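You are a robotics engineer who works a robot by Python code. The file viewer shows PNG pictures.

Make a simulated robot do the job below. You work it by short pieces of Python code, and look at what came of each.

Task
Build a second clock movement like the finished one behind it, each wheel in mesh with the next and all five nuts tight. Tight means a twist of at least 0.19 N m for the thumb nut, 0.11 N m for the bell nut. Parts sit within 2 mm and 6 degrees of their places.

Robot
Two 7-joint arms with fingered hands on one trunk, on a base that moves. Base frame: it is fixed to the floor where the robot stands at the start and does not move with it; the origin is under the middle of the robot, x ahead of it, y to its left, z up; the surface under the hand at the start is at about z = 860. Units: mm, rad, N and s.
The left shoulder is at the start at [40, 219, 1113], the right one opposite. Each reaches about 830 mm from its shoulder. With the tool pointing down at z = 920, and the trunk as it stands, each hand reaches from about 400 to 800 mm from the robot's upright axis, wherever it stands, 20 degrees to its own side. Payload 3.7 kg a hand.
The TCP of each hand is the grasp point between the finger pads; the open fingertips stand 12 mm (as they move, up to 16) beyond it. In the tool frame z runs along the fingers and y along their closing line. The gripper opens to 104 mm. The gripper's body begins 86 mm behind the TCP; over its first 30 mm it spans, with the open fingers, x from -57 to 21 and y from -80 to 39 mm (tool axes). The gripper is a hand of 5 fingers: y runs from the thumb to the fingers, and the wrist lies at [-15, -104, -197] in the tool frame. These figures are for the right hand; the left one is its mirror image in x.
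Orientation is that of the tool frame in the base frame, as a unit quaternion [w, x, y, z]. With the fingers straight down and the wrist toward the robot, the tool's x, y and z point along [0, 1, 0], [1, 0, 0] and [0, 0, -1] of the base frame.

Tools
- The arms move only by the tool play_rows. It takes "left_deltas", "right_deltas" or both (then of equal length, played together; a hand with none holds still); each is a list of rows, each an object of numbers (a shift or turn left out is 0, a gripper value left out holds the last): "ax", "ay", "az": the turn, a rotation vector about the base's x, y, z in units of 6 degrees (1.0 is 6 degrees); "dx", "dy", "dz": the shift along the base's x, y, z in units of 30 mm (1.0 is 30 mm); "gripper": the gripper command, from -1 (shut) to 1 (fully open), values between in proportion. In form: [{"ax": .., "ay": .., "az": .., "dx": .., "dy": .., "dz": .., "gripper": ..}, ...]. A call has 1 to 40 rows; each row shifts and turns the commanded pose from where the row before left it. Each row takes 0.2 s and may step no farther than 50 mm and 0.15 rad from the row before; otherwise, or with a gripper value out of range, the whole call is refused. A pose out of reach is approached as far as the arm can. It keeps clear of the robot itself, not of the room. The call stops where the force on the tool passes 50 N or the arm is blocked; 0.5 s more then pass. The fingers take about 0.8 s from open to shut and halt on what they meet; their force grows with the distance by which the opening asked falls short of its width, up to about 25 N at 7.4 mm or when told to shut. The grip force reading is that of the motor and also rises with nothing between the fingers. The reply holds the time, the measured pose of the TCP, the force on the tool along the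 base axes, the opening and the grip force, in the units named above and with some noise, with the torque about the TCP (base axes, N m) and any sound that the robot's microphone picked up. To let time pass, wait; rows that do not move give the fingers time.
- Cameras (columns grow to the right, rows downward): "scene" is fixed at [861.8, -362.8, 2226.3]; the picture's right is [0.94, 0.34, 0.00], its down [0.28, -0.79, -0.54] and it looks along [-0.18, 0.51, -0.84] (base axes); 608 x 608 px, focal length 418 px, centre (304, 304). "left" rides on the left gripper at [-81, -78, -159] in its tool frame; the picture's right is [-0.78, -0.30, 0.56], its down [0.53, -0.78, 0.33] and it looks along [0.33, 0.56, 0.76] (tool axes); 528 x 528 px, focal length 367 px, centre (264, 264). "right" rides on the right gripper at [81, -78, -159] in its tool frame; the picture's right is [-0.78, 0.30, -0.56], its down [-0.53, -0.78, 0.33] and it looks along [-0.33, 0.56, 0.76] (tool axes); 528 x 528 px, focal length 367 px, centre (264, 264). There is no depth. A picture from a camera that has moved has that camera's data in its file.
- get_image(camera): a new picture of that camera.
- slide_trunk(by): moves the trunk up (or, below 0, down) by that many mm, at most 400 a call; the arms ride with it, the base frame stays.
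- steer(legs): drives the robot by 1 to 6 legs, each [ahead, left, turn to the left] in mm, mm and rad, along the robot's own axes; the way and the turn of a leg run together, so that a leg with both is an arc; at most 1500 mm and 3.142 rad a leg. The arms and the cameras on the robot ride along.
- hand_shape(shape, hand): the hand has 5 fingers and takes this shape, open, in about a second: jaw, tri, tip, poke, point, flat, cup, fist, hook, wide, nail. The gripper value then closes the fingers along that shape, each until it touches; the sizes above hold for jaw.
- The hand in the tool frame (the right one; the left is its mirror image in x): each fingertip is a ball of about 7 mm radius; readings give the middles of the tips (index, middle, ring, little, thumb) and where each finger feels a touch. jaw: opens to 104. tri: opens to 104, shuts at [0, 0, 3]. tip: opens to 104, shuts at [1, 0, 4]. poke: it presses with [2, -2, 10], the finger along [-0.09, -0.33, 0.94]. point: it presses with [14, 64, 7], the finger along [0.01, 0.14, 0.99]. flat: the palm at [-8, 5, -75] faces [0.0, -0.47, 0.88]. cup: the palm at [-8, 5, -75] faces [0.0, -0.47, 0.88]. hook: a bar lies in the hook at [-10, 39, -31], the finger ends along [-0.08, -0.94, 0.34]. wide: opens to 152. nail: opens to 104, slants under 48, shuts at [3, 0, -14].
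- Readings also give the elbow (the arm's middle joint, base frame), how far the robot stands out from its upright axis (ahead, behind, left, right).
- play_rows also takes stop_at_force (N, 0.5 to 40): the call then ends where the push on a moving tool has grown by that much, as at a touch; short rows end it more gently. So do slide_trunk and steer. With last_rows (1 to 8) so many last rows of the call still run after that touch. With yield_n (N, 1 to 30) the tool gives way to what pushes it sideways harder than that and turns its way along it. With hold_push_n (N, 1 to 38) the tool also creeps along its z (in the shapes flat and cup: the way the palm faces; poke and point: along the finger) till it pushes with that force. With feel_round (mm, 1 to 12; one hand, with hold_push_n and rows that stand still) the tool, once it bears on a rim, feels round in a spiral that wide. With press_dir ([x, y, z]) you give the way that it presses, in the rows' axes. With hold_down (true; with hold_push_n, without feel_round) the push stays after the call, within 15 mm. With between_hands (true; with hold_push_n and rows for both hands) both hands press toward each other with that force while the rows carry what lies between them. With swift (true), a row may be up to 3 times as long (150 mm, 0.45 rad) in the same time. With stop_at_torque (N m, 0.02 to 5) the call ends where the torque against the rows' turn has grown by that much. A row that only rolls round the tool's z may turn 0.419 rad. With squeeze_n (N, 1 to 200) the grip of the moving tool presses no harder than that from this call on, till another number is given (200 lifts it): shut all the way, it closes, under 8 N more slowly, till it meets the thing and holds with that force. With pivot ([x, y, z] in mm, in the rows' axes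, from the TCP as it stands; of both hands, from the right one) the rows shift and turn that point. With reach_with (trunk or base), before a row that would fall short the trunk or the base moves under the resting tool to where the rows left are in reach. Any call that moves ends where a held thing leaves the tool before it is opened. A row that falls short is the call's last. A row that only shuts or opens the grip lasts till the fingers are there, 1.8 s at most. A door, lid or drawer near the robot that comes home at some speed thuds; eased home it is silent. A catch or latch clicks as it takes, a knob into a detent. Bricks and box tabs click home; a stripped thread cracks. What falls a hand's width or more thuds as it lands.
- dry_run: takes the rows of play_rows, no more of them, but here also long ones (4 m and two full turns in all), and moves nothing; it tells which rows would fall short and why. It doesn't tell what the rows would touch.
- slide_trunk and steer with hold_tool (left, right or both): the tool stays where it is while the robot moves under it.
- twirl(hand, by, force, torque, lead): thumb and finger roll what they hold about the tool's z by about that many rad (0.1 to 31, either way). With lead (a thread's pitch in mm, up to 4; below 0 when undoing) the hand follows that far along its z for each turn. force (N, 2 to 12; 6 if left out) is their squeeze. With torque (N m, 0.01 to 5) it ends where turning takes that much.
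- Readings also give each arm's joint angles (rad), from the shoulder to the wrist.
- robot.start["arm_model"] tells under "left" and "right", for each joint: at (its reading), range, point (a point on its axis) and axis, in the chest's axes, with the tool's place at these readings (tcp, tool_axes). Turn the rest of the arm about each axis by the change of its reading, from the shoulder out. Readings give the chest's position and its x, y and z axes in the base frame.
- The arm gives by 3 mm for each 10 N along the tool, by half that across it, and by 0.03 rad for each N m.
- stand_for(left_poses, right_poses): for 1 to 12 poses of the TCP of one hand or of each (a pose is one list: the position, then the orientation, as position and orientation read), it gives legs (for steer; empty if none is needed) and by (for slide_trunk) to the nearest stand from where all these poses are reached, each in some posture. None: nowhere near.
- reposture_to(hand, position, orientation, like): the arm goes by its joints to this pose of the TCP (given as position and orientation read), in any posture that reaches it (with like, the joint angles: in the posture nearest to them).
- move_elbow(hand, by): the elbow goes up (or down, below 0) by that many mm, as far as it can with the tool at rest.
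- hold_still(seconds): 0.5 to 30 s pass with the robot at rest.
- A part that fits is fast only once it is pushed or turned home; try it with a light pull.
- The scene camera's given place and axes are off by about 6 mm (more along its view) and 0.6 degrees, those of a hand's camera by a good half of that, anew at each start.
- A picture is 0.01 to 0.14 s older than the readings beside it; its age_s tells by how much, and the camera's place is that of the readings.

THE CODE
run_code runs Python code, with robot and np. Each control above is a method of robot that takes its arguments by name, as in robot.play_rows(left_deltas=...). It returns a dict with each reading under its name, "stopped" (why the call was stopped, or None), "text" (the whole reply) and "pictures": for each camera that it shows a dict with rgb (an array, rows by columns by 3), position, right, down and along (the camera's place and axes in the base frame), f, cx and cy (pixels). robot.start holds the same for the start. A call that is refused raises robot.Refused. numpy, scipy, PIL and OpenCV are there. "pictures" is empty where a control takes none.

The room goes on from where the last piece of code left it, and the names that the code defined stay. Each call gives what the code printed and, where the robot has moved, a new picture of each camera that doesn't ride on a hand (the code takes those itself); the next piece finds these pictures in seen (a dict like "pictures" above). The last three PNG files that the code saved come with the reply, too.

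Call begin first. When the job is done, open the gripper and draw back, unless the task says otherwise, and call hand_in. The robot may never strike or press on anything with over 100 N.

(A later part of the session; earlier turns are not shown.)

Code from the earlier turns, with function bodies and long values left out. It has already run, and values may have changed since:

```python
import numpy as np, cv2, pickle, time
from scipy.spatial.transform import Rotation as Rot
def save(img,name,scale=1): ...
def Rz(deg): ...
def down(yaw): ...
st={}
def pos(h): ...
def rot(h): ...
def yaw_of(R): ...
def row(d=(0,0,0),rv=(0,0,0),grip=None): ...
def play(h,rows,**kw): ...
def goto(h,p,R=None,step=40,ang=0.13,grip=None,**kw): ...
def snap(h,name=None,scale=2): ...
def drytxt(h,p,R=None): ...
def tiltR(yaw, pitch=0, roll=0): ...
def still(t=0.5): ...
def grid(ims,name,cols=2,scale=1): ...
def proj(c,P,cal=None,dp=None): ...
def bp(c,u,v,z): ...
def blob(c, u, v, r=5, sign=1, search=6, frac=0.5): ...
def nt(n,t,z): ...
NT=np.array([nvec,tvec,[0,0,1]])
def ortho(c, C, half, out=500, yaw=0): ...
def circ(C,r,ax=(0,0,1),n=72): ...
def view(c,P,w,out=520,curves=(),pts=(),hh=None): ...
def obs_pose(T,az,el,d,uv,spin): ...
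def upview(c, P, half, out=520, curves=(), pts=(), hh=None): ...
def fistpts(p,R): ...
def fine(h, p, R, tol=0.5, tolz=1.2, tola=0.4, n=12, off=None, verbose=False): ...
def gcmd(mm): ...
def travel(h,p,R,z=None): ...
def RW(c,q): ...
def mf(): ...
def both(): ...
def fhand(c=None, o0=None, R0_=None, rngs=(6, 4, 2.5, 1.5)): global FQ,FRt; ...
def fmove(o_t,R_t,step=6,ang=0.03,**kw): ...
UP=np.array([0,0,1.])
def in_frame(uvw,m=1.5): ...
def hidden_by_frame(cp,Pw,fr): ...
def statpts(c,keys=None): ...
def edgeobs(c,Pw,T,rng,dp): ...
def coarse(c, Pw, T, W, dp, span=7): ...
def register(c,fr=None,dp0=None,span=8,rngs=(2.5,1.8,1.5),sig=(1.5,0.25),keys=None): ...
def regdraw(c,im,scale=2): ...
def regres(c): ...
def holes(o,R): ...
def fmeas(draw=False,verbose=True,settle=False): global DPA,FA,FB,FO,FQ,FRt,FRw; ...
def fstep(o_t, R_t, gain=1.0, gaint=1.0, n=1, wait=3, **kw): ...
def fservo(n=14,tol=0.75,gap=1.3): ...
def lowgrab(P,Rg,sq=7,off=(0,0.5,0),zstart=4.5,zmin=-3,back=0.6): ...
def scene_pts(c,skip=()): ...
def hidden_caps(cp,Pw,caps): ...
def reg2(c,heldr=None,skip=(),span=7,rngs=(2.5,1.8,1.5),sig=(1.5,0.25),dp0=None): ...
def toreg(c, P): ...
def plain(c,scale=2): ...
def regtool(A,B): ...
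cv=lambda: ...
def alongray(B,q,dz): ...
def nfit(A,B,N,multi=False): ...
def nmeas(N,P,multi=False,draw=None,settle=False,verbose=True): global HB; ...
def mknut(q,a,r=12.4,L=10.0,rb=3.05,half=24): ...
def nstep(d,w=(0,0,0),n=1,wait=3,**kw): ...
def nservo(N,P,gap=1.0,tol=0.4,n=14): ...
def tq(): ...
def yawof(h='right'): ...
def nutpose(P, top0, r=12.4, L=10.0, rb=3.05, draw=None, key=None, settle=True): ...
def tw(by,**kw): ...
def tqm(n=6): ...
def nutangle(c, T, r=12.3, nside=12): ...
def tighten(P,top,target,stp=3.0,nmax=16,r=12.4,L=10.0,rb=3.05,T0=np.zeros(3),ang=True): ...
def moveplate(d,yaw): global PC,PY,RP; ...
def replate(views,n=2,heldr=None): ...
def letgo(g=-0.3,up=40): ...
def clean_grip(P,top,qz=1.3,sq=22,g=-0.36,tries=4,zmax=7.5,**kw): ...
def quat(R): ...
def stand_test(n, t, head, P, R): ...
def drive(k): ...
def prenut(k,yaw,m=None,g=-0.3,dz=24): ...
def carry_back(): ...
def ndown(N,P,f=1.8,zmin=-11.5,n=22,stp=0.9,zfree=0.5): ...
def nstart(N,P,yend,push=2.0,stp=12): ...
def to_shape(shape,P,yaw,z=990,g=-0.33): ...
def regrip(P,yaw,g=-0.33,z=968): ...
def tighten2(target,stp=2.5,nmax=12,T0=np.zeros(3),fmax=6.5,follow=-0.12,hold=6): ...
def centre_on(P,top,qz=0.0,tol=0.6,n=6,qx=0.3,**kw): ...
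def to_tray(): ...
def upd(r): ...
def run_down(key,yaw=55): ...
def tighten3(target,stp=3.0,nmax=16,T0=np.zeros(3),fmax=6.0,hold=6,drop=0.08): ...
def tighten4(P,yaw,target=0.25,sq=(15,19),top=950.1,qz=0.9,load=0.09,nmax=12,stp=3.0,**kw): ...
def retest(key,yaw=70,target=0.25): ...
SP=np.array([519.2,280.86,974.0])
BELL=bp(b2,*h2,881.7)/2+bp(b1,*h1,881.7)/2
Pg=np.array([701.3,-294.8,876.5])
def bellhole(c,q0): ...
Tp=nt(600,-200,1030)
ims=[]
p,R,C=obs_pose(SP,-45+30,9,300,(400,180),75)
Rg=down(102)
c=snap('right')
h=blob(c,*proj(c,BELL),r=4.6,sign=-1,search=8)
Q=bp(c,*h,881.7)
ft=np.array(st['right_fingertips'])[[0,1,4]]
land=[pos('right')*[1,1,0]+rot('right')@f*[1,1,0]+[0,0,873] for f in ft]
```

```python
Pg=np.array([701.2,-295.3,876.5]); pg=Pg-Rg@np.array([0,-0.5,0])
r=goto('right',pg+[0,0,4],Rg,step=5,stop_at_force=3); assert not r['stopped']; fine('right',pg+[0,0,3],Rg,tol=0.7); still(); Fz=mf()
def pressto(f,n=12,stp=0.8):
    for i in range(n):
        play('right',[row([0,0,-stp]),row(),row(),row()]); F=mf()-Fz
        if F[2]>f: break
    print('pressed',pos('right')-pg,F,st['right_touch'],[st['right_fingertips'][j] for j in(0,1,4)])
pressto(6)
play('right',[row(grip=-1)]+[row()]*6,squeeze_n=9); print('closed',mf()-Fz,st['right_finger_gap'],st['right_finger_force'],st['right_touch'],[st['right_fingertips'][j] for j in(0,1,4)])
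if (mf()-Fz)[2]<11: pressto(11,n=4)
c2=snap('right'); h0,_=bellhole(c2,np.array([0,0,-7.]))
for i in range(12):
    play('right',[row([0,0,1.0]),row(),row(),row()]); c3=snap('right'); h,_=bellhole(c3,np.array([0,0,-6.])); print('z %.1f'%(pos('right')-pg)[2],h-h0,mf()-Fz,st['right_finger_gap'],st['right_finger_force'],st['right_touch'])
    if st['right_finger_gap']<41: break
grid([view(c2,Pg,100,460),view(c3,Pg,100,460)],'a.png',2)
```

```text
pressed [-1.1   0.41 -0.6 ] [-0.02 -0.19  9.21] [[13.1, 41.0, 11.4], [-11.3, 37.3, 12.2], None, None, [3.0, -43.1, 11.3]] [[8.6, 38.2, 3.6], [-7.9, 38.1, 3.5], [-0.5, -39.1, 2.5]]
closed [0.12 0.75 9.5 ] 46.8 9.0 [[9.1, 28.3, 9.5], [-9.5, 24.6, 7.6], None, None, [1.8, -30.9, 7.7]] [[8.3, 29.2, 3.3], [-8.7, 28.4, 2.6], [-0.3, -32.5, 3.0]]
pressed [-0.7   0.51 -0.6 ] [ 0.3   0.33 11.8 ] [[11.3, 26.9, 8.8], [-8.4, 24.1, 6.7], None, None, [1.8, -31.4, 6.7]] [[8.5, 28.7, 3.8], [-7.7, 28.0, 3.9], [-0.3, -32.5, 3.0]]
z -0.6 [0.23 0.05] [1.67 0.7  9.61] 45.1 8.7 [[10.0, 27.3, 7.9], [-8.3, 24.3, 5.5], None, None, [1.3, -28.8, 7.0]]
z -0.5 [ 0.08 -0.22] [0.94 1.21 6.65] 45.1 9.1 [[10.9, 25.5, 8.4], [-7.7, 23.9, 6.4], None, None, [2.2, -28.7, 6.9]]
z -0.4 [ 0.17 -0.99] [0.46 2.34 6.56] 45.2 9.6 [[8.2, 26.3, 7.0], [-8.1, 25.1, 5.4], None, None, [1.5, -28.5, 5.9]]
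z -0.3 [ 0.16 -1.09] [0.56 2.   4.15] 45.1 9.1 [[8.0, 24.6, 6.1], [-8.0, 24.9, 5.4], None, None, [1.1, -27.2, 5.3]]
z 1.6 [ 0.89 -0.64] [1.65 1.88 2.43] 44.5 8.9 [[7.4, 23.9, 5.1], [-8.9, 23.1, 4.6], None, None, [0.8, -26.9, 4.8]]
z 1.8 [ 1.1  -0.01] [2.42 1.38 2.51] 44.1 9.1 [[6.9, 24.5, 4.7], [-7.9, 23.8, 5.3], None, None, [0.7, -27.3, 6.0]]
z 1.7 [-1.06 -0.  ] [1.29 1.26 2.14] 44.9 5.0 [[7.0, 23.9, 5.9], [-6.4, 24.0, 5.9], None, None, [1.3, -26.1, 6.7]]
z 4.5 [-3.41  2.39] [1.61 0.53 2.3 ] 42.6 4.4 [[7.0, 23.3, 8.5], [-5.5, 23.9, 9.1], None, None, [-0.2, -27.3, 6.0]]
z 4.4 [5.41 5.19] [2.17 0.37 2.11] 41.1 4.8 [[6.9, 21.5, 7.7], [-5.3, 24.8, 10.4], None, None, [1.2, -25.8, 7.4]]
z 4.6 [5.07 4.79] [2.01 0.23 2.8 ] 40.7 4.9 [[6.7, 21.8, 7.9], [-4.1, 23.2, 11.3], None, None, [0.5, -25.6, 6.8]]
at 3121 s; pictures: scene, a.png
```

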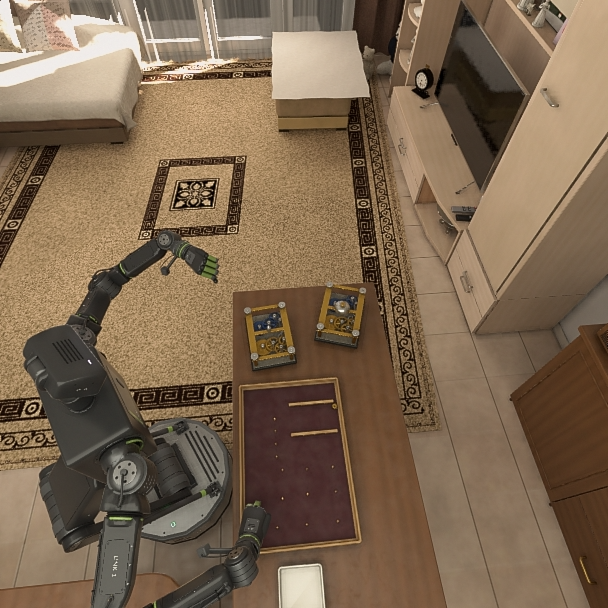

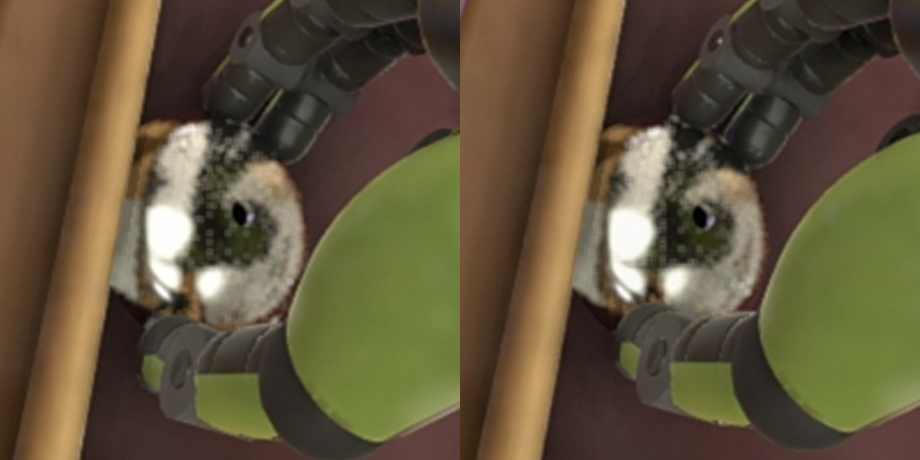

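```python
import inspect,glob
import re
alls={f:open(f).read() for f in sorted(glob.glob('/workdir/lib*.py'),key=lambda f:int(re.sub(r'\D','',f) or 0))}
def show(n):
    out=None
    for f,s in alls.items():
        for m in re.finditer(r'^def %s\(.*?(?=^\S|\Z)'%n,s,re.S|re.M): out=(f,m.group(0))
    print(out[0] if out else n+' not found'); 
    if out: print(out[1])
for n in ['lift','still','mf','observe','topview','quick','both','unload','tw','tqm','tq','down','tiltR','edge_fit','hdots','dots','contour','yawof']:
    show(n)
```

```text
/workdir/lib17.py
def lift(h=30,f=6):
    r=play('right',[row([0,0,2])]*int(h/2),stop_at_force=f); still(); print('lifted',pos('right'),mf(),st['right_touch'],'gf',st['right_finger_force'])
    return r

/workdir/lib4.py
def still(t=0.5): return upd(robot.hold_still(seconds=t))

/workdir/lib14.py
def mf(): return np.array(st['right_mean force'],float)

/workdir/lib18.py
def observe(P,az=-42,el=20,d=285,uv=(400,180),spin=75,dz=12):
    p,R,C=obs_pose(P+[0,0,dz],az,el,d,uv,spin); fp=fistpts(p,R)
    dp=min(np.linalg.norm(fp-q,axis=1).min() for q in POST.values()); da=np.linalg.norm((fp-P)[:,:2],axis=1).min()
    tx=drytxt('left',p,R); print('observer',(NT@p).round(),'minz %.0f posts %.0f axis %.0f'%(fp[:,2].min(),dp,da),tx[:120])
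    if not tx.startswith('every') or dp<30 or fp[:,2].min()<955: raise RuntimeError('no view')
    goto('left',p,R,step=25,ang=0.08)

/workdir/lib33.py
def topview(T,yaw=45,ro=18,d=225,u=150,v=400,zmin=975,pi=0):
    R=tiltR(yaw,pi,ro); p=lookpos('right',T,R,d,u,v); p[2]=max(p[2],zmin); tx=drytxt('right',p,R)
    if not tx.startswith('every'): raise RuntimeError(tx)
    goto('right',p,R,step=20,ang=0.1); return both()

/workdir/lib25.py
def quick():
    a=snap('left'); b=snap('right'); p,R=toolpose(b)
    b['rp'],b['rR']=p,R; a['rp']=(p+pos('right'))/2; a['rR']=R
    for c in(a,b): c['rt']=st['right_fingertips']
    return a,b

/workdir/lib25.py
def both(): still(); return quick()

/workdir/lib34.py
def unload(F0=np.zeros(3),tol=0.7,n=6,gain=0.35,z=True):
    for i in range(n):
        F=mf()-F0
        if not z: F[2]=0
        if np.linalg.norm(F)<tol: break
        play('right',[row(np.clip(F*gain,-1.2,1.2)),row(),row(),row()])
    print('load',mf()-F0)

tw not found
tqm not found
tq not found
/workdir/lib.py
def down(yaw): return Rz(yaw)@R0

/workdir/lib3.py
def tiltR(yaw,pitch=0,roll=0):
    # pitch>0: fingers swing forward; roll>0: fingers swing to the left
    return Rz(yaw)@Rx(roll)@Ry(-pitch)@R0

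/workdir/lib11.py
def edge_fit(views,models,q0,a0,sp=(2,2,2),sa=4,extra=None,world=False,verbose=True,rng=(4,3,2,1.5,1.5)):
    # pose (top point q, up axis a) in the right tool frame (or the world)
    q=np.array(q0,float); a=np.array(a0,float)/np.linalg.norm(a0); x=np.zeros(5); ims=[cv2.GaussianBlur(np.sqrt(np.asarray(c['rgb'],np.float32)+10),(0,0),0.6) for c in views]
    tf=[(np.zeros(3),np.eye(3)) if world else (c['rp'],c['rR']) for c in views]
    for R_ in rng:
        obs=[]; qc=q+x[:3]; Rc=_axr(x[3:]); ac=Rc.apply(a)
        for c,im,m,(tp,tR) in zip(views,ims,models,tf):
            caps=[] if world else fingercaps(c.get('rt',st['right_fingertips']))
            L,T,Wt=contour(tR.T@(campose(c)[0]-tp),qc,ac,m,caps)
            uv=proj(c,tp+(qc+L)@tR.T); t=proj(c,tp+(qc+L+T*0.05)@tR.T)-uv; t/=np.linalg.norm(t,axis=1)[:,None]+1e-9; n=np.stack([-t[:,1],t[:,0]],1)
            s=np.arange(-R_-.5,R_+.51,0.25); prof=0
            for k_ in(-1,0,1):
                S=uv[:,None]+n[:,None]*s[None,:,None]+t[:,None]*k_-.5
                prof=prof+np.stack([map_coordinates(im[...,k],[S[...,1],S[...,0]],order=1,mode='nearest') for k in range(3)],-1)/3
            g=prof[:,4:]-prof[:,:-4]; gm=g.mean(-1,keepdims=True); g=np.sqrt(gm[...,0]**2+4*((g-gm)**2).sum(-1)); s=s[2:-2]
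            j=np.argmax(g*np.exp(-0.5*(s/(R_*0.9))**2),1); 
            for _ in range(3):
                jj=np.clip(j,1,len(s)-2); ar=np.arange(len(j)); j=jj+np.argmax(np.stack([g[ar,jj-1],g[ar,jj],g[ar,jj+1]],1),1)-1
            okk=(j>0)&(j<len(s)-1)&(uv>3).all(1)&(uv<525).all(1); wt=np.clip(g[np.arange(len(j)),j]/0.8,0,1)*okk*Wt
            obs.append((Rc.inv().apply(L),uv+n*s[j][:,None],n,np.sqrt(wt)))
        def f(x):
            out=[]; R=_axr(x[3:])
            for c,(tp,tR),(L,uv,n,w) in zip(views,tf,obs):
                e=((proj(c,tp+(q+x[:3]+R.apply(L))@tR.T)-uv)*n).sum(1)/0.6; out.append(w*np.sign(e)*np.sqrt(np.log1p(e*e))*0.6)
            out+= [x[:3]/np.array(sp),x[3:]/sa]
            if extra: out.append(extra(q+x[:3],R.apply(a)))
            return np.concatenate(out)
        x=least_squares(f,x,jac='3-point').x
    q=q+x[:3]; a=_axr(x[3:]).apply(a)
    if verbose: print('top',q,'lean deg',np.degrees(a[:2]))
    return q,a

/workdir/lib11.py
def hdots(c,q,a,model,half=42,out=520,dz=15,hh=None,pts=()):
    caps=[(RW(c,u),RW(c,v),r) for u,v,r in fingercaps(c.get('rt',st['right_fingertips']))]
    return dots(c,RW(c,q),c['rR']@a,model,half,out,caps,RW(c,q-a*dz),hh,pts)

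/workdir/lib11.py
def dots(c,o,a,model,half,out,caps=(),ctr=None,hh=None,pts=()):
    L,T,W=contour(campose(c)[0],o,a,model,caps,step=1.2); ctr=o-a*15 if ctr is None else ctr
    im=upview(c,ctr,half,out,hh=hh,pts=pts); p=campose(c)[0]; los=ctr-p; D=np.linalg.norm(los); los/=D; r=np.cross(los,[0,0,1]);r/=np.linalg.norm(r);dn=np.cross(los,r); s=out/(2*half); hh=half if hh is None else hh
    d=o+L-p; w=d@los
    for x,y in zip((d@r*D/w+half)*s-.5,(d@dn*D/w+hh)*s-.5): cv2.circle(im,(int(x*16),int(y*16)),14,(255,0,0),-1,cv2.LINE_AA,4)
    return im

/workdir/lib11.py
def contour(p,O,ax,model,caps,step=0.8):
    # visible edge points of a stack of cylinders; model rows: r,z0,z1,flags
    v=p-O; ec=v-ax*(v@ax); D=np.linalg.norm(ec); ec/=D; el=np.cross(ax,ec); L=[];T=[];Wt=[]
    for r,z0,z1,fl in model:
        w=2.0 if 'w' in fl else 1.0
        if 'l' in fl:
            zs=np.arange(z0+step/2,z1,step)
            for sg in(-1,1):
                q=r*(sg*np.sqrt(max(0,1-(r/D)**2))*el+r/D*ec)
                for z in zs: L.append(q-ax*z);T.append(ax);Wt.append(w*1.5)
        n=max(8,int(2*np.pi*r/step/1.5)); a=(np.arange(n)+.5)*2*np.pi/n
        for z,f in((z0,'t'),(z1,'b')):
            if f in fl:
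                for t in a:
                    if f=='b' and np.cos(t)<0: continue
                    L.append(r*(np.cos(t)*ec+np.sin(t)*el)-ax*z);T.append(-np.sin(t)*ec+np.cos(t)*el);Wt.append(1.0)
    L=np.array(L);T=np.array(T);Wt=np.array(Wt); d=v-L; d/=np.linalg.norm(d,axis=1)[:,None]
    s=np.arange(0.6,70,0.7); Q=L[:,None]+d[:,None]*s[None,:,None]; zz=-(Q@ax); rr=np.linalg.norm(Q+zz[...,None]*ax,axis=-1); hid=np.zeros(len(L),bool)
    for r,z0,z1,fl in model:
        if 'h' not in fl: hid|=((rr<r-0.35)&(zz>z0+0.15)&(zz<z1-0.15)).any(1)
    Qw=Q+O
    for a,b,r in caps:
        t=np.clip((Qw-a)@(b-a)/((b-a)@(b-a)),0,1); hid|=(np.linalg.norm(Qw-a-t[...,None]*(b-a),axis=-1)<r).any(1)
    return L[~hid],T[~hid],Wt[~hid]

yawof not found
at 3121 s; pictures: none, as the robot has not moved
```

```python
def show(h):
    print(h,'pos',pos(h),'yaw %.1f'%yaw_of(rot(h)),'zaxis',np.round(rot(h)[:,2],3).tolist(),'F',st[h+'_ft_force'],'T',st[h+'_ft_torque'],'gap',st[h+'_finger_gap'],'gf',st[h+'_finger_force'])
r=still(); print(r['text'])
play('right',[row(grip=0.3),row(),row()],squeeze_n=200); play('right',[row([0,0,5])]*8,stop_at_force=4); still()
c=snap('right'); save(plain(c),'a.png'); show('right'); print(Pg,BELL)
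```

```text
time: 3121.2
left_position: [331.0, 350.8, 1081.3]
left_orientation: [0.118, 0.777, 0.393, 0.477]
left_ft_force: [0.4, 1.0, 0.2]
left_mean force: [-0.21, 0.17, 0.27]
left_ft_torque: [0.01, -0.01, -0.02]
left_finger_gap: 0.0
left_finger_force: 0.0
left_shape: fist
left_fingertips: [[-4.9, -4.6, -57.1], [9.9, -6.1, -58.0], [25.2, -10.4, -62.8], [37.3, -8.8, -67.5], [-19.8, 17.6, -18.8]]
left_joint angles: [0.757, 0.972, -0.353, 1.613, 2.299, -1.056, -1.67]
left_elbow: [-77.3, 225.6, 998.6]
right_position: [699.5, -293.6, 881.1]
right_orientation: [0.001, -0.101, 0.995, -0.002]
right_ft_force: [2.6, 0.0, 1.9]
right_mean force: [2.28, -0.18, 3.25]
right_ft_torque: [-0.01, -0.05, 0.02]
right_finger_gap: 40.7
right_finger_force: 5.5
right_shape: tri
right_fingertips: [[8.0, 27.1, 5.0], [-8.4, 25.5, 4.2], [-25.3, -6.0, -60.5], [-35.8, -6.9, -66.6], [-0.1, -30.2, 2.5]]
right_touch: [[7.2, 22.0, 8.5], [-4.7, 23.9, 11.4], -, -, [0.7, -26.5, 7.3]]
right_joint angles: [1.62, 2.187, -1.733, 2.094, 2.028, -1.122, -1.065]
right_elbow: [525.9, -587.8, 1112.7]
trunk travel left (down, up): [-357.0, 114.0]
robot x, y, heading: [201.0, -200.2, 0.951]
stands out: [533.0, 375.0, 540.0, 602.0]
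chest position: [206.7, -213.3, 1122.3]
chest axes: [[0.5821, 0.8131, 0.009], [-0.8131, 0.582, 0.0094], [0.0024, -0.0128, 0.9999]]
right pos [ 700.1 -295.5  923.2] yaw 101.7 zaxis [0.0, -0.004, -1.0] F [-0.1, 0.5, 0.6] T [0.01, 0.02, 0.0] gap 69.4 gf 0.1
[ 701.2 -295.3  876.5] [ 702.   -294.93  881.7 ]
at 3125 s; pictures: scene, a.png
```

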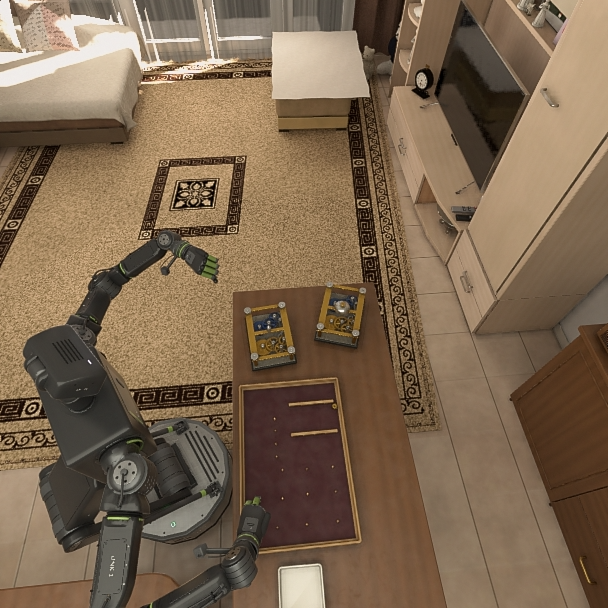

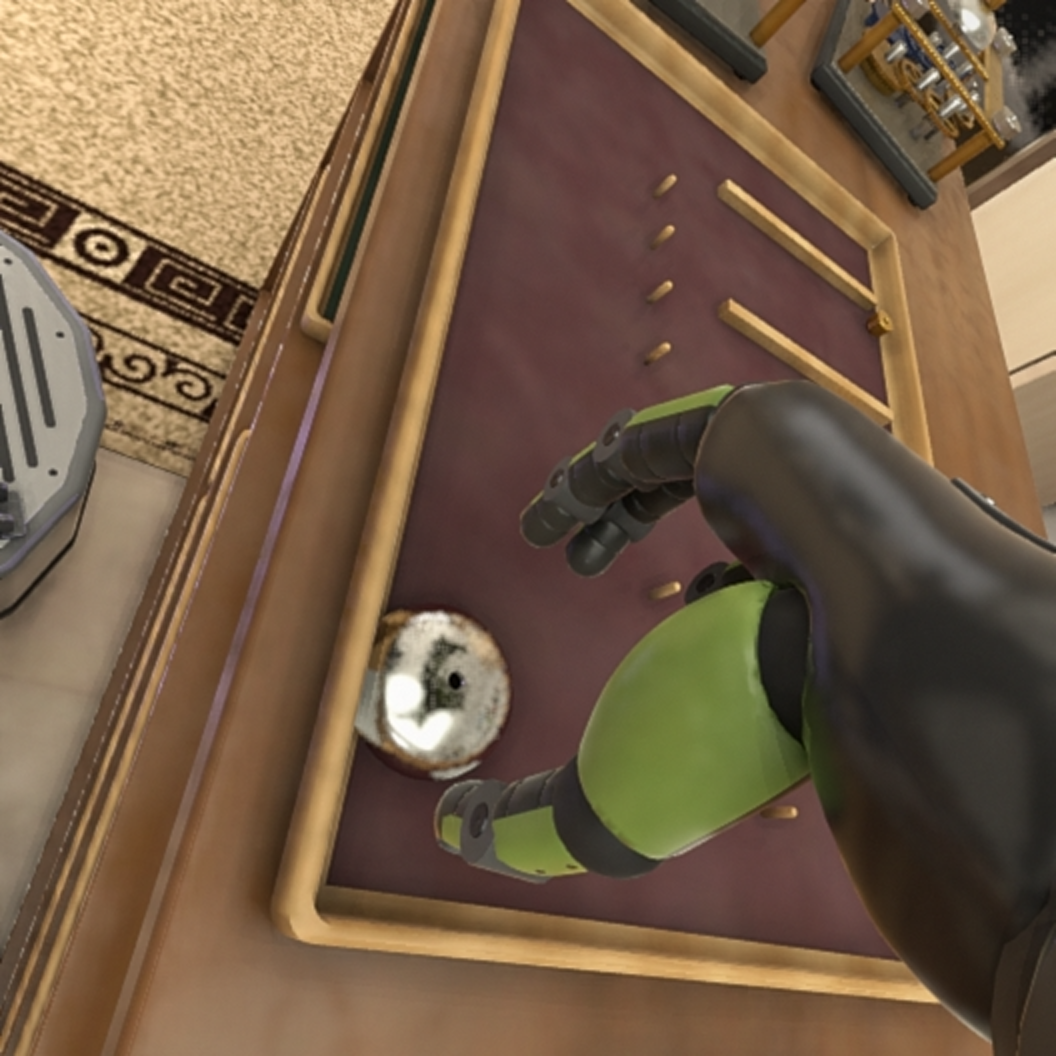

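```python
goto('right',[Pg[0],Pg[1],945],down(102),step=10)
TIPS={}
for shp in ['tip','jaw','wide','tri']:
    upd(robot.hand_shape(shape=shp,hand='right')); W=152 if shp=='wide' else 104
    for o in (70,62,56,52,48):
        play('right',[row(grip=2*o/W-1),row(),row()],squeeze_n=200); still(); TIPS[shp,o]=np.array(st['right_fingertips']); print(shp,o,st['right_finger_gap'],st['right_fingertips'])
show('right')
```

```text
tip 70 72.1 [[-0.1, 41.7, 4.0], [-8.6, -4.5, -46.6], [-25.3, -7.1, -55.6], [-35.4, -7.6, -61.3], [-0.3, -43.0, 2.4]]
tip 62 63.1 [[0.0, 36.3, 3.7], [-8.6, -4.5, -46.6], [-24.5, -7.2, -55.8], [-36.8, -7.7, -60.8], [0.1, -38.9, 3.4]]
tip 56 54.2 [[0.4, 34.7, 4.3], [-8.6, -4.5, -46.6], [-24.5, -7.2, -55.8], [-35.7, -8.2, -62.7], [-0.2, -35.9, 3.5]]
tip 52 51.1 [[-0.2, 31.8, 4.3], [-8.6, -4.5, -46.6], [-25.2, -7.1, -54.9], [-35.7, -8.2, -62.7], [-0.1, -33.5, 3.9]]
tip 48 47.4 [[0.7, 31.0, 3.9], [-8.6, -4.5, -46.6], [-25.2, -7.1, -54.9], [-35.7, -8.2, -62.7], [0.3, -32.4, 2.4]]
jaw 70 69.8 [[6.6, 42.0, 4.3], [-10.9, 43.1, 3.9], [-26.0, 42.6, 0.6], [-42.1, 41.8, -12.2], [-0.5, -42.6, 3.1]]
jaw 62 62.0 [[5.6, 38.5, 3.5], [-10.9, 38.0, 3.1], [-27.0, 39.4, -0.1], [-42.1, 36.7, -11.1], [-0.6, -39.5, 2.6]]
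jaw 56 55.6 [[6.1, 34.5, 3.3], [-11.0, 34.4, 3.9], [-27.2, 36.2, -0.2], [-43.6, 37.9, -12.2], [0.1, -35.6, 3.7]]
jaw 52 52.0 [[6.2, 33.2, 3.5], [-11.0, 32.8, 3.5], [-27.0, 33.7, -0.2], [-43.5, 35.3, -11.8], [0.5, -34.2, 2.7]]
jaw 48 47.5 [[5.8, 30.9, 3.8], [-11.1, 30.3, 5.1], [-26.7, 32.2, 0.9], [-42.8, 34.4, -12.0], [-0.1, -31.5, 3.0]]
wide 70 68.4 [[6.2, 42.3, 4.6], [-10.8, 42.2, 3.7], [-27.4, 43.2, 0.4], [-41.9, 44.3, -12.6], [-0.2, -42.8, 3.3]]
wide 62 61.2 [[6.1, 38.1, 4.2], [-10.5, 37.4, 4.5], [-26.3, 38.3, -0.3], [-41.7, 41.2, -12.5], [0.0, -39.0, 3.3]]
wide 56 55.3 [[6.9, 34.9, 4.1], [-11.1, 35.2, 4.1], [-27.2, 35.9, 0.1], [-42.1, 37.0, -11.6], [0.1, -35.4, 2.8]]
wide 52 52.0 [[6.4, 32.9, 4.8], [-10.9, 32.7, 3.6], [-27.2, 33.1, 0.5], [-41.7, 34.2, -12.3], [-0.6, -34.4, 2.7]]
wide 48 47.1 [[6.3, 31.0, 3.8], [-11.5, 31.4, 4.8], [-26.7, 31.9, 0.1], [-42.2, 34.0, -10.7], [0.0, -32.1, 2.2]]
tri 70 71.1 [[8.2, 42.3, 3.9], [-9.1, 42.1, 4.3], [-25.5, -6.7, -55.7], [-37.1, -7.8, -62.5], [0.1, -43.1, 2.4]]
tri 62 61.8 [[8.8, 38.2, 3.9], [-8.5, 38.0, 3.3], [-25.5, -6.7, -55.7], [-36.1, -7.7, -62.3], [0.6, -38.2, 3.3]]
tri 56 55.5 [[8.8, 35.0, 4.1], [-9.2, 35.1, 3.6], [-25.5, -6.7, -55.7], [-36.1, -7.7, -62.3], [0.3, -36.3, 3.1]]
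tri 52 51.1 [[8.9, 33.0, 4.4], [-8.6, 33.3, 4.2], [-25.5, -6.7, -55.7], [-35.9, -8.0, -61.7], [-0.4, -33.9, 3.3]]
tri 48 47.6 [[8.8, 31.1, 4.1], [-8.7, 30.8, 4.4], [-25.5, -6.7, -55.7], [-35.9, -8.0, -61.7], [0.0, -32.3, 2.9]]
right pos [ 702.5 -294.4  942.4] yaw 102.2 zaxis [0.004, 0.0, -1.0] F [-0.2, -0.3, -0.4] T [-0.04, 0.06, 0.0] gap 47.6 gf 0.1
at 3163 s; pictures: scene
```

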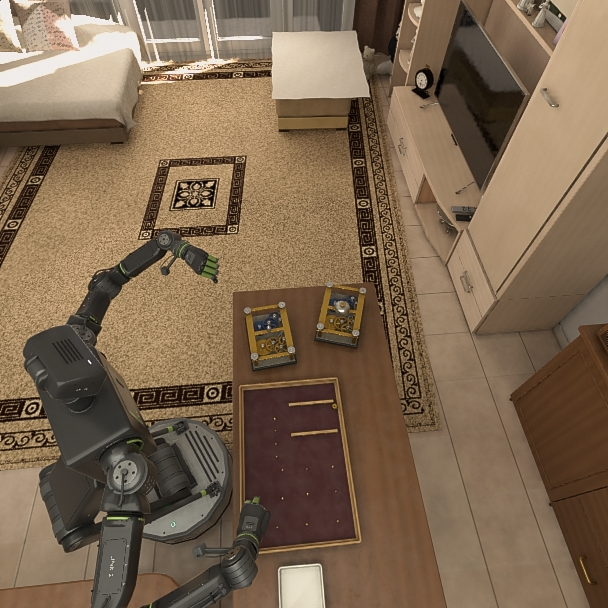

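```python
def avg(n=4):
    T=[];C=[];P=[];F=[];G=[]
    for i in range(n):
        still(); T.append(st['right_fingertips']); C.append([t if t is not None else [np.nan]*3 for t in st['right_touch']]); P.append(pos('right')); F.append(mf()); G.append([st['right_finger_gap'],st['right_finger_force']])
    T=np.mean(T,0); C=np.mean(np.array(C,float),0); P=np.mean(P,0); R=rot('right')
    return dict(T=T,C=C,P=P,F=np.mean(F,0),G=np.mean(G,0),R=R)
def pavg(a,fs=(0,4),zf=864.5):
    s='tcp %s F %s gap/gf %s'%(a['P']-[Pg[0],Pg[1],zf],a['F']-Fz,a['G'])
    for j in fs:
        n=a['C'][j]-a['T'][j]; nw=a['R']@n
        s+='\n   f%d tip %s h %.1f touch %s h %.1f ang %.0f d %.1f'%(j,a['T'][j],(a['P']+a['R']@a['T'][j])[2]-zf,a['C'][j],(a['P']+a['R']@a['C'][j])[2]-zf,np.degrees(np.arctan2(-nw[2],np.hypot(*nw[:2]))),np.linalg.norm(n))
    print(s)
upd(robot.hand_shape(shape='tip',hand='right')); play('right',[row(grip=gcmd(62)),row()],squeeze_n=200)
Rg=tiltR(102,1.0,0); print((Rg@np.array([[0,33,4.1],[0,-34,3.0]]).T).T)
goto('right',[Pg[0],Pg[1],900],Rg,step=8); fine('right',np.array([Pg[0],Pg[1],900]),Rg,tol=0.7); A,B=both()
h=blob(B,*proj(B,BELL),r=5,sign=-1,search=8); Bh=bp(B,*h,881.7); print(h,Bh,BELL)
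save(view(B,Bh,110,900,curves=[circ([Bh[0],Bh[1],864.5],27.5),circ(Bh,2.6)]),'a.png'); Fz=mf(); print(Fz)
```

```text
[[ -6.87  32.34  -3.52]
 [  7.06 -33.2   -3.59]]
[245.08 333.84] [ 700.01 -294.04  881.7 ] [ 702.   -294.93  881.7 ]
[0.07 0.29 0.13]
at 3170 s; pictures: scene, a.png
```

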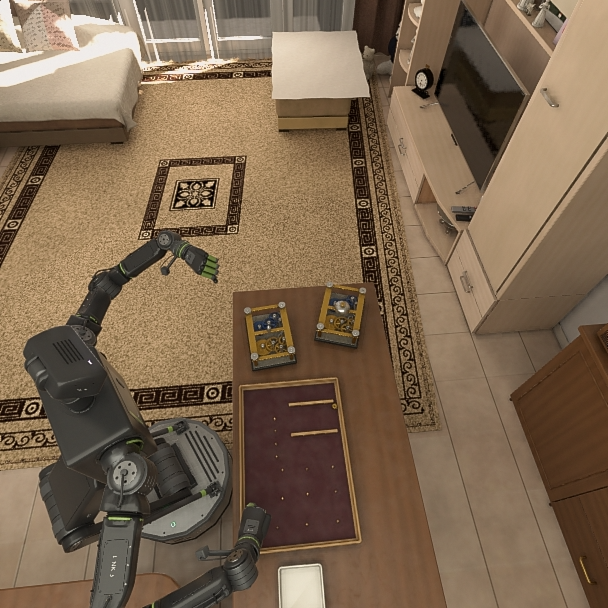

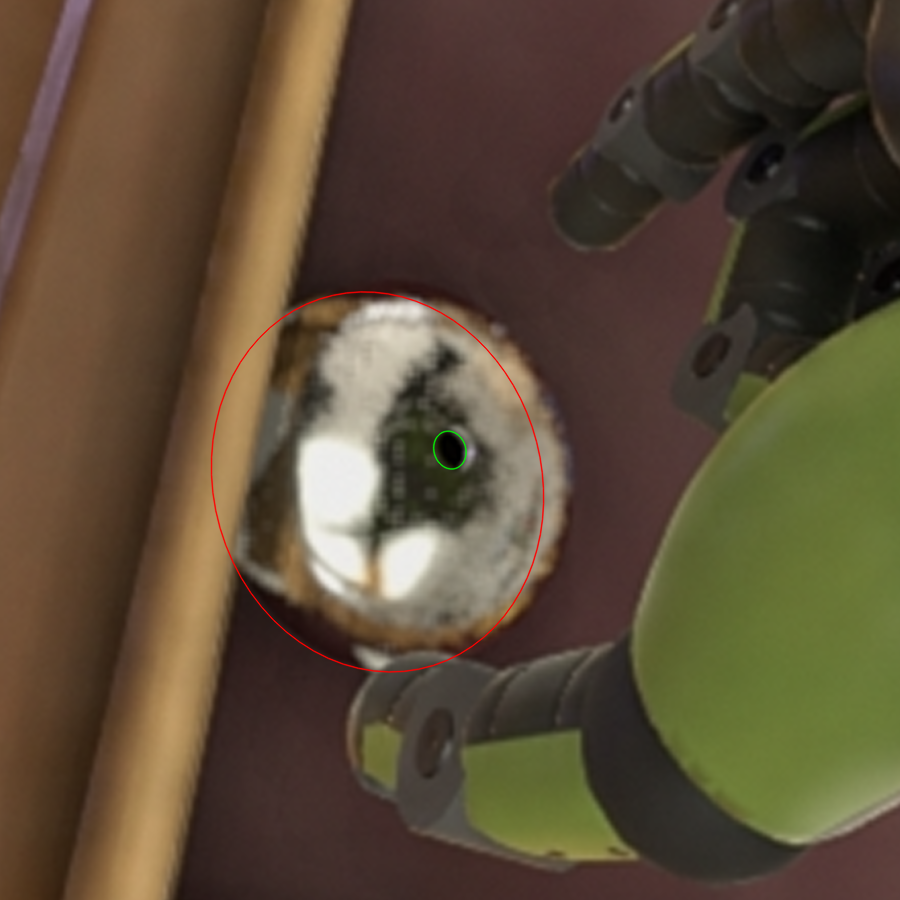

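```python
Pg=np.array([700.2,-293.8,876.5]); pg=Pg.copy()
r=goto('right',pg+[0,0,4],Rg,step=5,stop_at_force=3); fine('right',pg+[0,0,3],Rg,tol=0.6); still(); Fz=mf(); print(Fz,st['right_touch'])
for i in range(12):
    e=(pg-pos('right'))[:2]
    play('right',[row([*(0.4*e),-0.7]),row(),row(),row()]); F=mf()-Fz
    print(pos('right')-[pg[0],pg[1],864.5],F,st['right_touch'])
    if F[2]>3: break
pavg(avg())
```

```text
[-0.3  -0.09  0.14] [[7.2, 22.0, 8.5], [-4.7, 23.9, 11.4], None, None, [0.7, -26.5, 7.3]]
[-0.1 -0.7 14.3] [ 0.47  0.39 -0.18] [[7.2, 22.0, 8.5], [-4.7, 23.9, 11.4], None, None, [0.7, -26.5, 7.3]]
[-0.1  0.8 12.3] [ 0.65  0.39 -0.54] [[7.2, 22.0, 8.5], [-4.7, 23.9, 11.4], None, None, [0.7, -26.5, 7.3]]
[-0.1  0.8 12.3] [ 0.16  0.08 -0.37] [[7.2, 22.0, 8.5], [-4.7, 23.9, 11.4], None, None, [0.7, -26.5, 7.3]]
[-0.6  0.3 11.9] [0.43 0.35 1.49] [None, None, None, None, [3.0, -43.6, 11.8]]
[ 0.4  0.2 12.4] [0.9  0.39 3.68] [None, None, None, None, [4.1, -43.9, 11.6]]
tcp [ 0.4  -0.05 12.3 ] F [0.5  0.08 4.08] gap/gf [62.65  0.05]
   f0 tip [ 0.4 37.5  4. ] h 8.8 touch [nan nan nan] h nan ang nan d nan
   f4 tip [ -0.6 -39.1   3.5] h 8.3 touch [  4.2  -43.85  11.17] h 0.5 ang 49 d 10.2
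at 3179 s; pictures: scene
```

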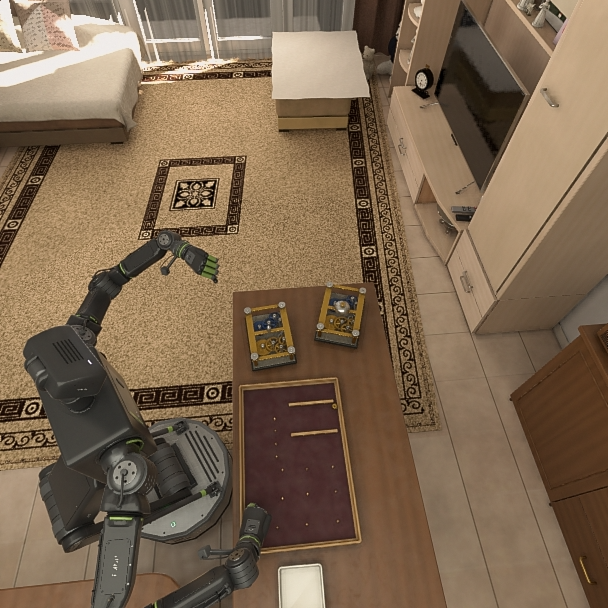

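```python
play('right',[row([0,0,0.3],Rot.from_matrix(tiltR(102,0.2,0)@Rg.T).as_rotvec()),row(),row(),row()]); Rg=tiltR(102,0.2,0); pavg(avg(2))
play('right',[row(grip=-1),row(),row(),row()],squeeze_n=4); pavg(avg(3))
play('right',[row(grip=-1),row(),row(),row()],squeeze_n=8); pavg(avg(3))
for i in range(4):
    play('right',[row([0,0,0.7]),row(),row(),row()]); pavg(avg(2))
```

```text
tcp [ 1.2 -0.2 12.8] F [0.61 0.68 2.06] gap/gf [61.8  0. ]
   f0 tip [-0.4  38.5   4.15] h 9.0 touch [nan nan nan] h nan ang nan d nan
   f4 tip [ -0.6 -39.1   3.5] h 8.9 touch [  3.75 -43.3   10.75] h 1.6 ang 50 d 9.4
tcp [ 1.03 -0.4  13.1 ] F [0.3  0.21 3.33] gap/gf [47.6   3.87]
   f0 tip [ 0.4 28.4  4.7] h 8.6 touch [-0.93 24.5   5.4 ] h 7.9 ang 10 d 4.2
   f4 tip [  0.4 -34.8   3. ] h 9.8 touch [  2.23 -31.77   6.5 ] h 6.3 ang 44 d 5.0
tcp [ 1.  -0.4 12.9] F [ 0.31 -0.04  2.85] gap/gf [46.7   8.13]
   f0 tip [-0.6 28.   4.2] h 9.0 touch [-0.97 24.27  5.13] h 8.0 ang 15 d 3.9
   f4 tip [  0.4 -34.8   3. ] h 9.5 touch [  0.83 -30.13   5.07] h 7.5 ang 23 d 5.1
tcp [ 0.65  0.3  12.8 ] F [ 0.05 -0.32  1.04] gap/gf [46.15  6.7 ]
   f0 tip [-0.6 28.   4.2] h 8.9 touch [-1.45 24.25  6.4 ] h 6.6 ang 30 d 4.4
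   f4 tip [  0.25 -33.7    2.95] h 9.5 touch [  0.75 -29.3    5.35] h 7.1 ang 28 d 5.0
tcp [ 1.8 -1.6 14.4] F [-0.42  0.68  2.43] gap/gf [45.9  4.6]
   f0 tip [-0.6 28.   4.2] h 10.5 touch [-1.  24.2  6.1] h 8.6 ang 27 d 4.3
   f4 tip [  0.4 -33.2   3.2] h 10.8 touch [  0.85 -28.8    6.4 ] h 7.6 ang 35 d 5.5
tcp [-0.8 -0.3 14.1] F [ 0.77 -0.02  2.83] gap/gf [44.9   5.05]
   f0 tip [ 0.7 27.   3.7] h 10.7 touch [ 0.35 23.25  6.95] h 7.4 ang 41 d 5.0
   f4 tip [ -1.1 -32.5   2.9] h 10.9 touch [  0.3  -27.55   6.65] h 7.2 ang 36 d 6.4
tcp [ 2.3 -0.3 17.6] F [0.24 0.23 2.72] gap/gf [43.3   5.15]
   f0 tip [ 0.7 25.7  2.8] h 15.1 touch [ 0.15 22.2   7.65] h 10.2 ang 54 d 6.0
   f4 tip [  1.  -31.3   3.2] h 14.1 touch [  1.   -27.05   6.9 ] h 10.4 ang 40 d 5.6
at 3195 s; pictures: scene
```

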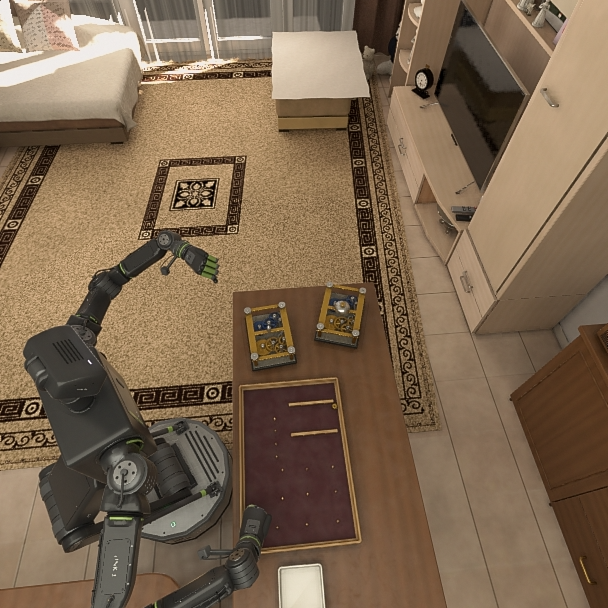

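```python
play('right',[row(grip=gcmd(62)),row()],squeeze_n=200); play('right',[row([0,0,5])]*9,stop_at_force=4)
goto('right',[Pg[0],Pg[1],935],down(102),step=10)
upd(robot.hand_shape(shape='nail',hand='right'))
for o in (58,54,50,46,42,54):
    play('right',[row(grip=gcmd(o)),row(),row()],squeeze_n=200); a=avg(3); TIPS['nail',o]=a['T']; print(o,a['G'],a['T'][0],a['T'][4])
A,B=both(); h=blob(B,*proj(B,[Pg[0],Pg[1],881.7]),r=4,sign=-1,search=8); Bh=bp(B,*h,881.7); print(h,Bh)
save(plain(B),'a.png')
```

```text
58 [58.1   0.07] [-0.1 36.2 -7.1] [  0.7 -36.6  -7.1]
54 [54.2   0.07] [ 0.4 33.1 -9.5] [  0.1 -34.5  -9.6]
50 [49.7  0.1] [  1.1  32.3 -12.2] [ -0.4 -33.  -12.9]
46 [46.3   0.07] [  0.2  29.5 -13.3] [  0.8 -30.9 -15.5]
42 [42.3   0.03] [  1.6  27.7 -14.3] [  1.  -29.  -14.7]
54 [53.7   0.03] [  0.5  33.8 -10.7] [ -0.2 -35.  -11.3]
[217.25 346.27] [ 700.51 -294.88  881.7 ]
at 3216 s; pictures: scene, a.png
```

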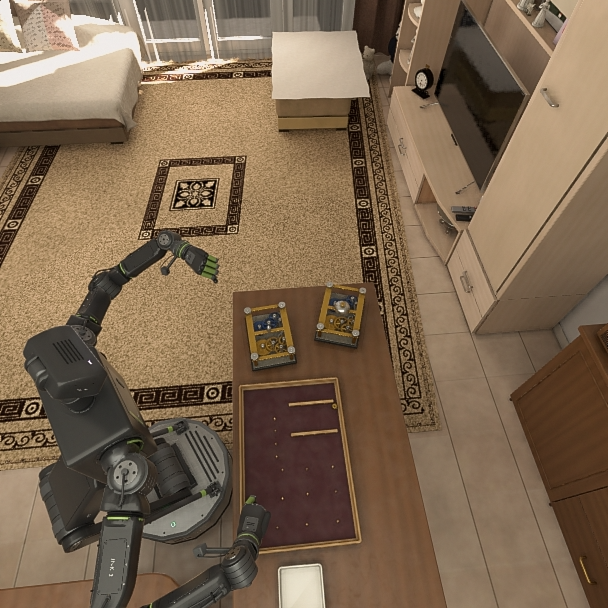

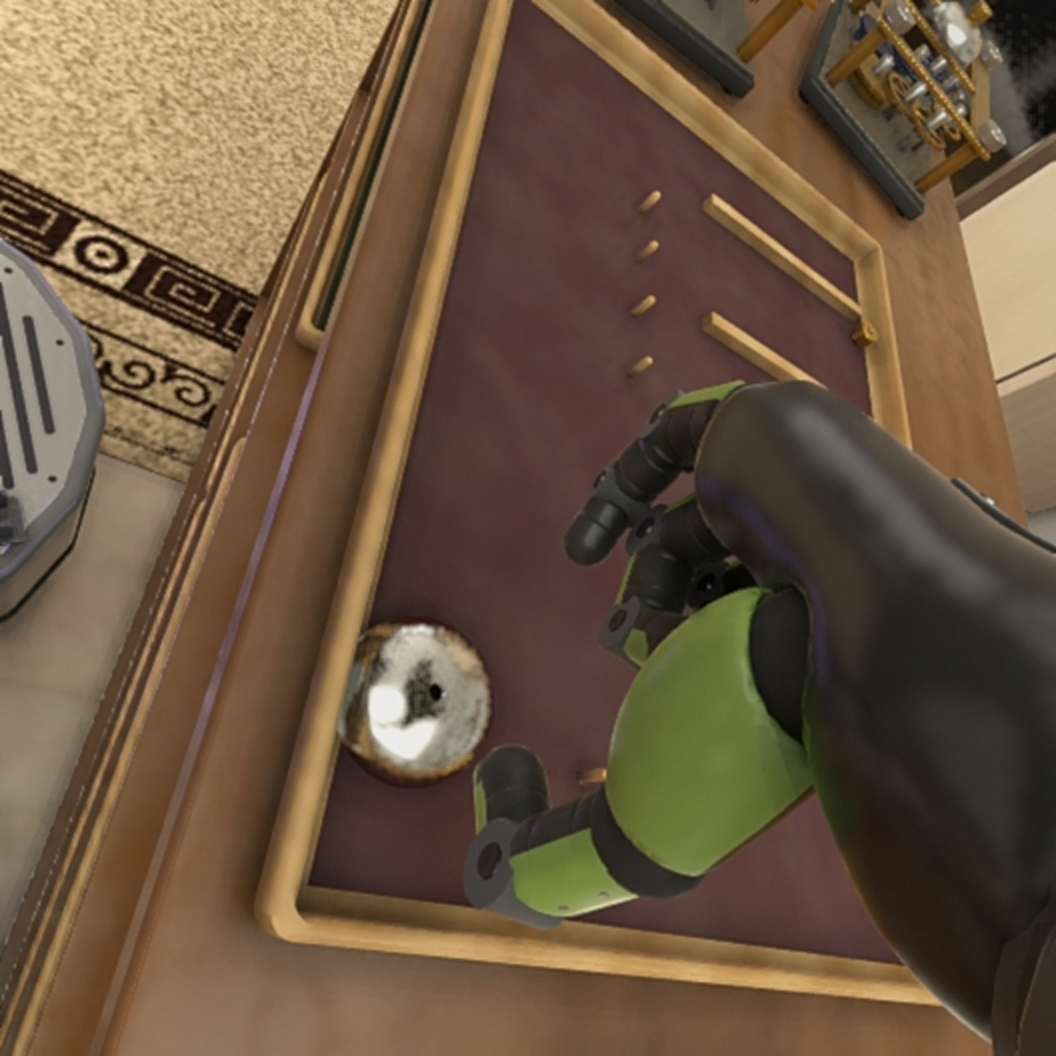

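```python
im=ortho(B,[Bh[0]-10,Bh[1]+50,864.5],130,900,25); save(im,'a.png')
for nm,uv in dict(peg1=(580/2,777/2),cornerfelt=(310/2,886/2),wall=(375/2,600/2),p2=(631/2,373/2)).items(): print(nm,NT@bp(B,*uv,864.5),NT@(bp(B,*uv,864.5)-Bh))
print(NT@Bh)
```

```text
peg1 [ 582.57 -574.24  864.5 ] [ 72.32 -10.95 -17.2 ]
cornerfelt [ 490.58 -621.63  864.5 ] [-19.68 -58.33 -17.2 ]
wall [ 490.18 -533.45  864.5 ] [-20.07  29.85 -17.2 ]
p2 [ 593.72 -375.77  864.5 ] [ 83.46 187.53 -17.2 ]
[ 510.26 -563.3   881.7 ]
at 3216 s; pictures: a.png
```

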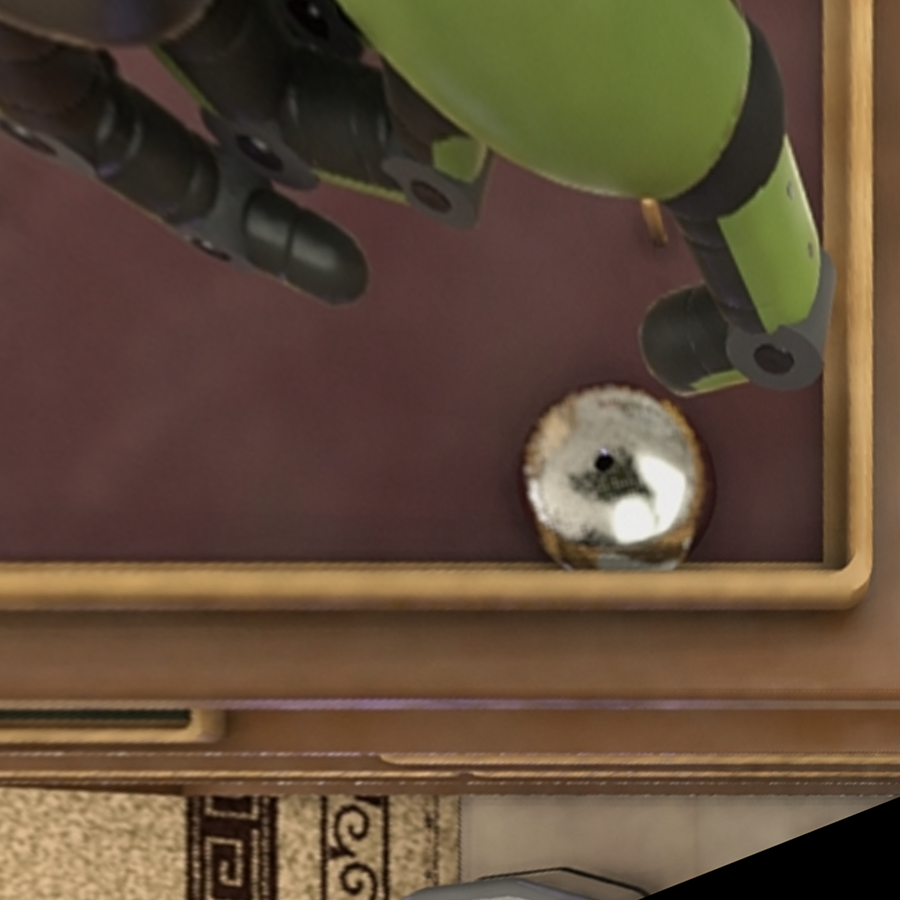

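```python
upd(robot.hand_shape(shape='tri',hand='right')); play('right',[row(grip=gcmd(62)),row()],squeeze_n=200)
Pg=np.array([700.4,-294.4,876.5]); Rg=down(102)
goto('right',Pg+[0,0,22],Rg,step=10); fine('right',Pg+[0,0,22],Rg,tol=0.8)
r=goto('right',Pg+[0,0,3.0],Rg,step=5,stop_at_force=3); print(r['stopped'],pos('right'))
play('right',[row(grip=-1),row(),row()],squeeze_n=2.5); print(st['right_touch'],mf(),st['right_finger_force'])
u=Rz(102)[:,0]
r=play('right',[row(u*2.5)]*20,stop_at_force=6); still(); print(pos('right'),mf(),st['right_touch'],st['right_finger_gap'])
play('right',[row(grip=gcmd(62)),row()],squeeze_n=200); play('right',[row([0,0,5])]*10,stop_at_force=4)
Pg=Pg+u*50
upd(robot.hand_shape(shape='nail',hand='right')); play('right',[row(grip=gcmd(54)),row(),row()],squeeze_n=200)
goto('right',[Pg[0],Pg[1],895],down(102),step=8,stop_at_force=3)
A,B=both(); h=blob(B,*proj(B,[Pg[0],Pg[1],881.7]),r=5,sign=-1,search=10); Bh=bp(B,*h,881.7); print(h,Bh,Pg)
save(view(B,Bh,130,900,curves=[circ([Bh[0],Bh[1],864.5],27.5),circ(Bh,2.6)]),'a.png'); Fz=mf(); print(Fz)
```

```text
None [ 700.9 -294.3  880.9]
[[8.3, 21.7, 7.9], [-5.7, 22.8, 9.2], None, None, [1.4, -26.6, 8.3]] [ 0.16 -0.09  0.64] 2.3
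[ 691.  -248.1  880.3] [ 0.06 -1.08  2.72] [[7.8, 22.1, 7.5], [-6.9, 20.5, 8.1], None, None, [1.1, -25.8, 6.7]] 41.8
[248.8  339.69] [ 687.93 -250.4   881.7 ] [ 690.   -245.49  876.5 ]
[-0.15 -0.23 -0.04]
at 3242 s; pictures: scene, a.png
```

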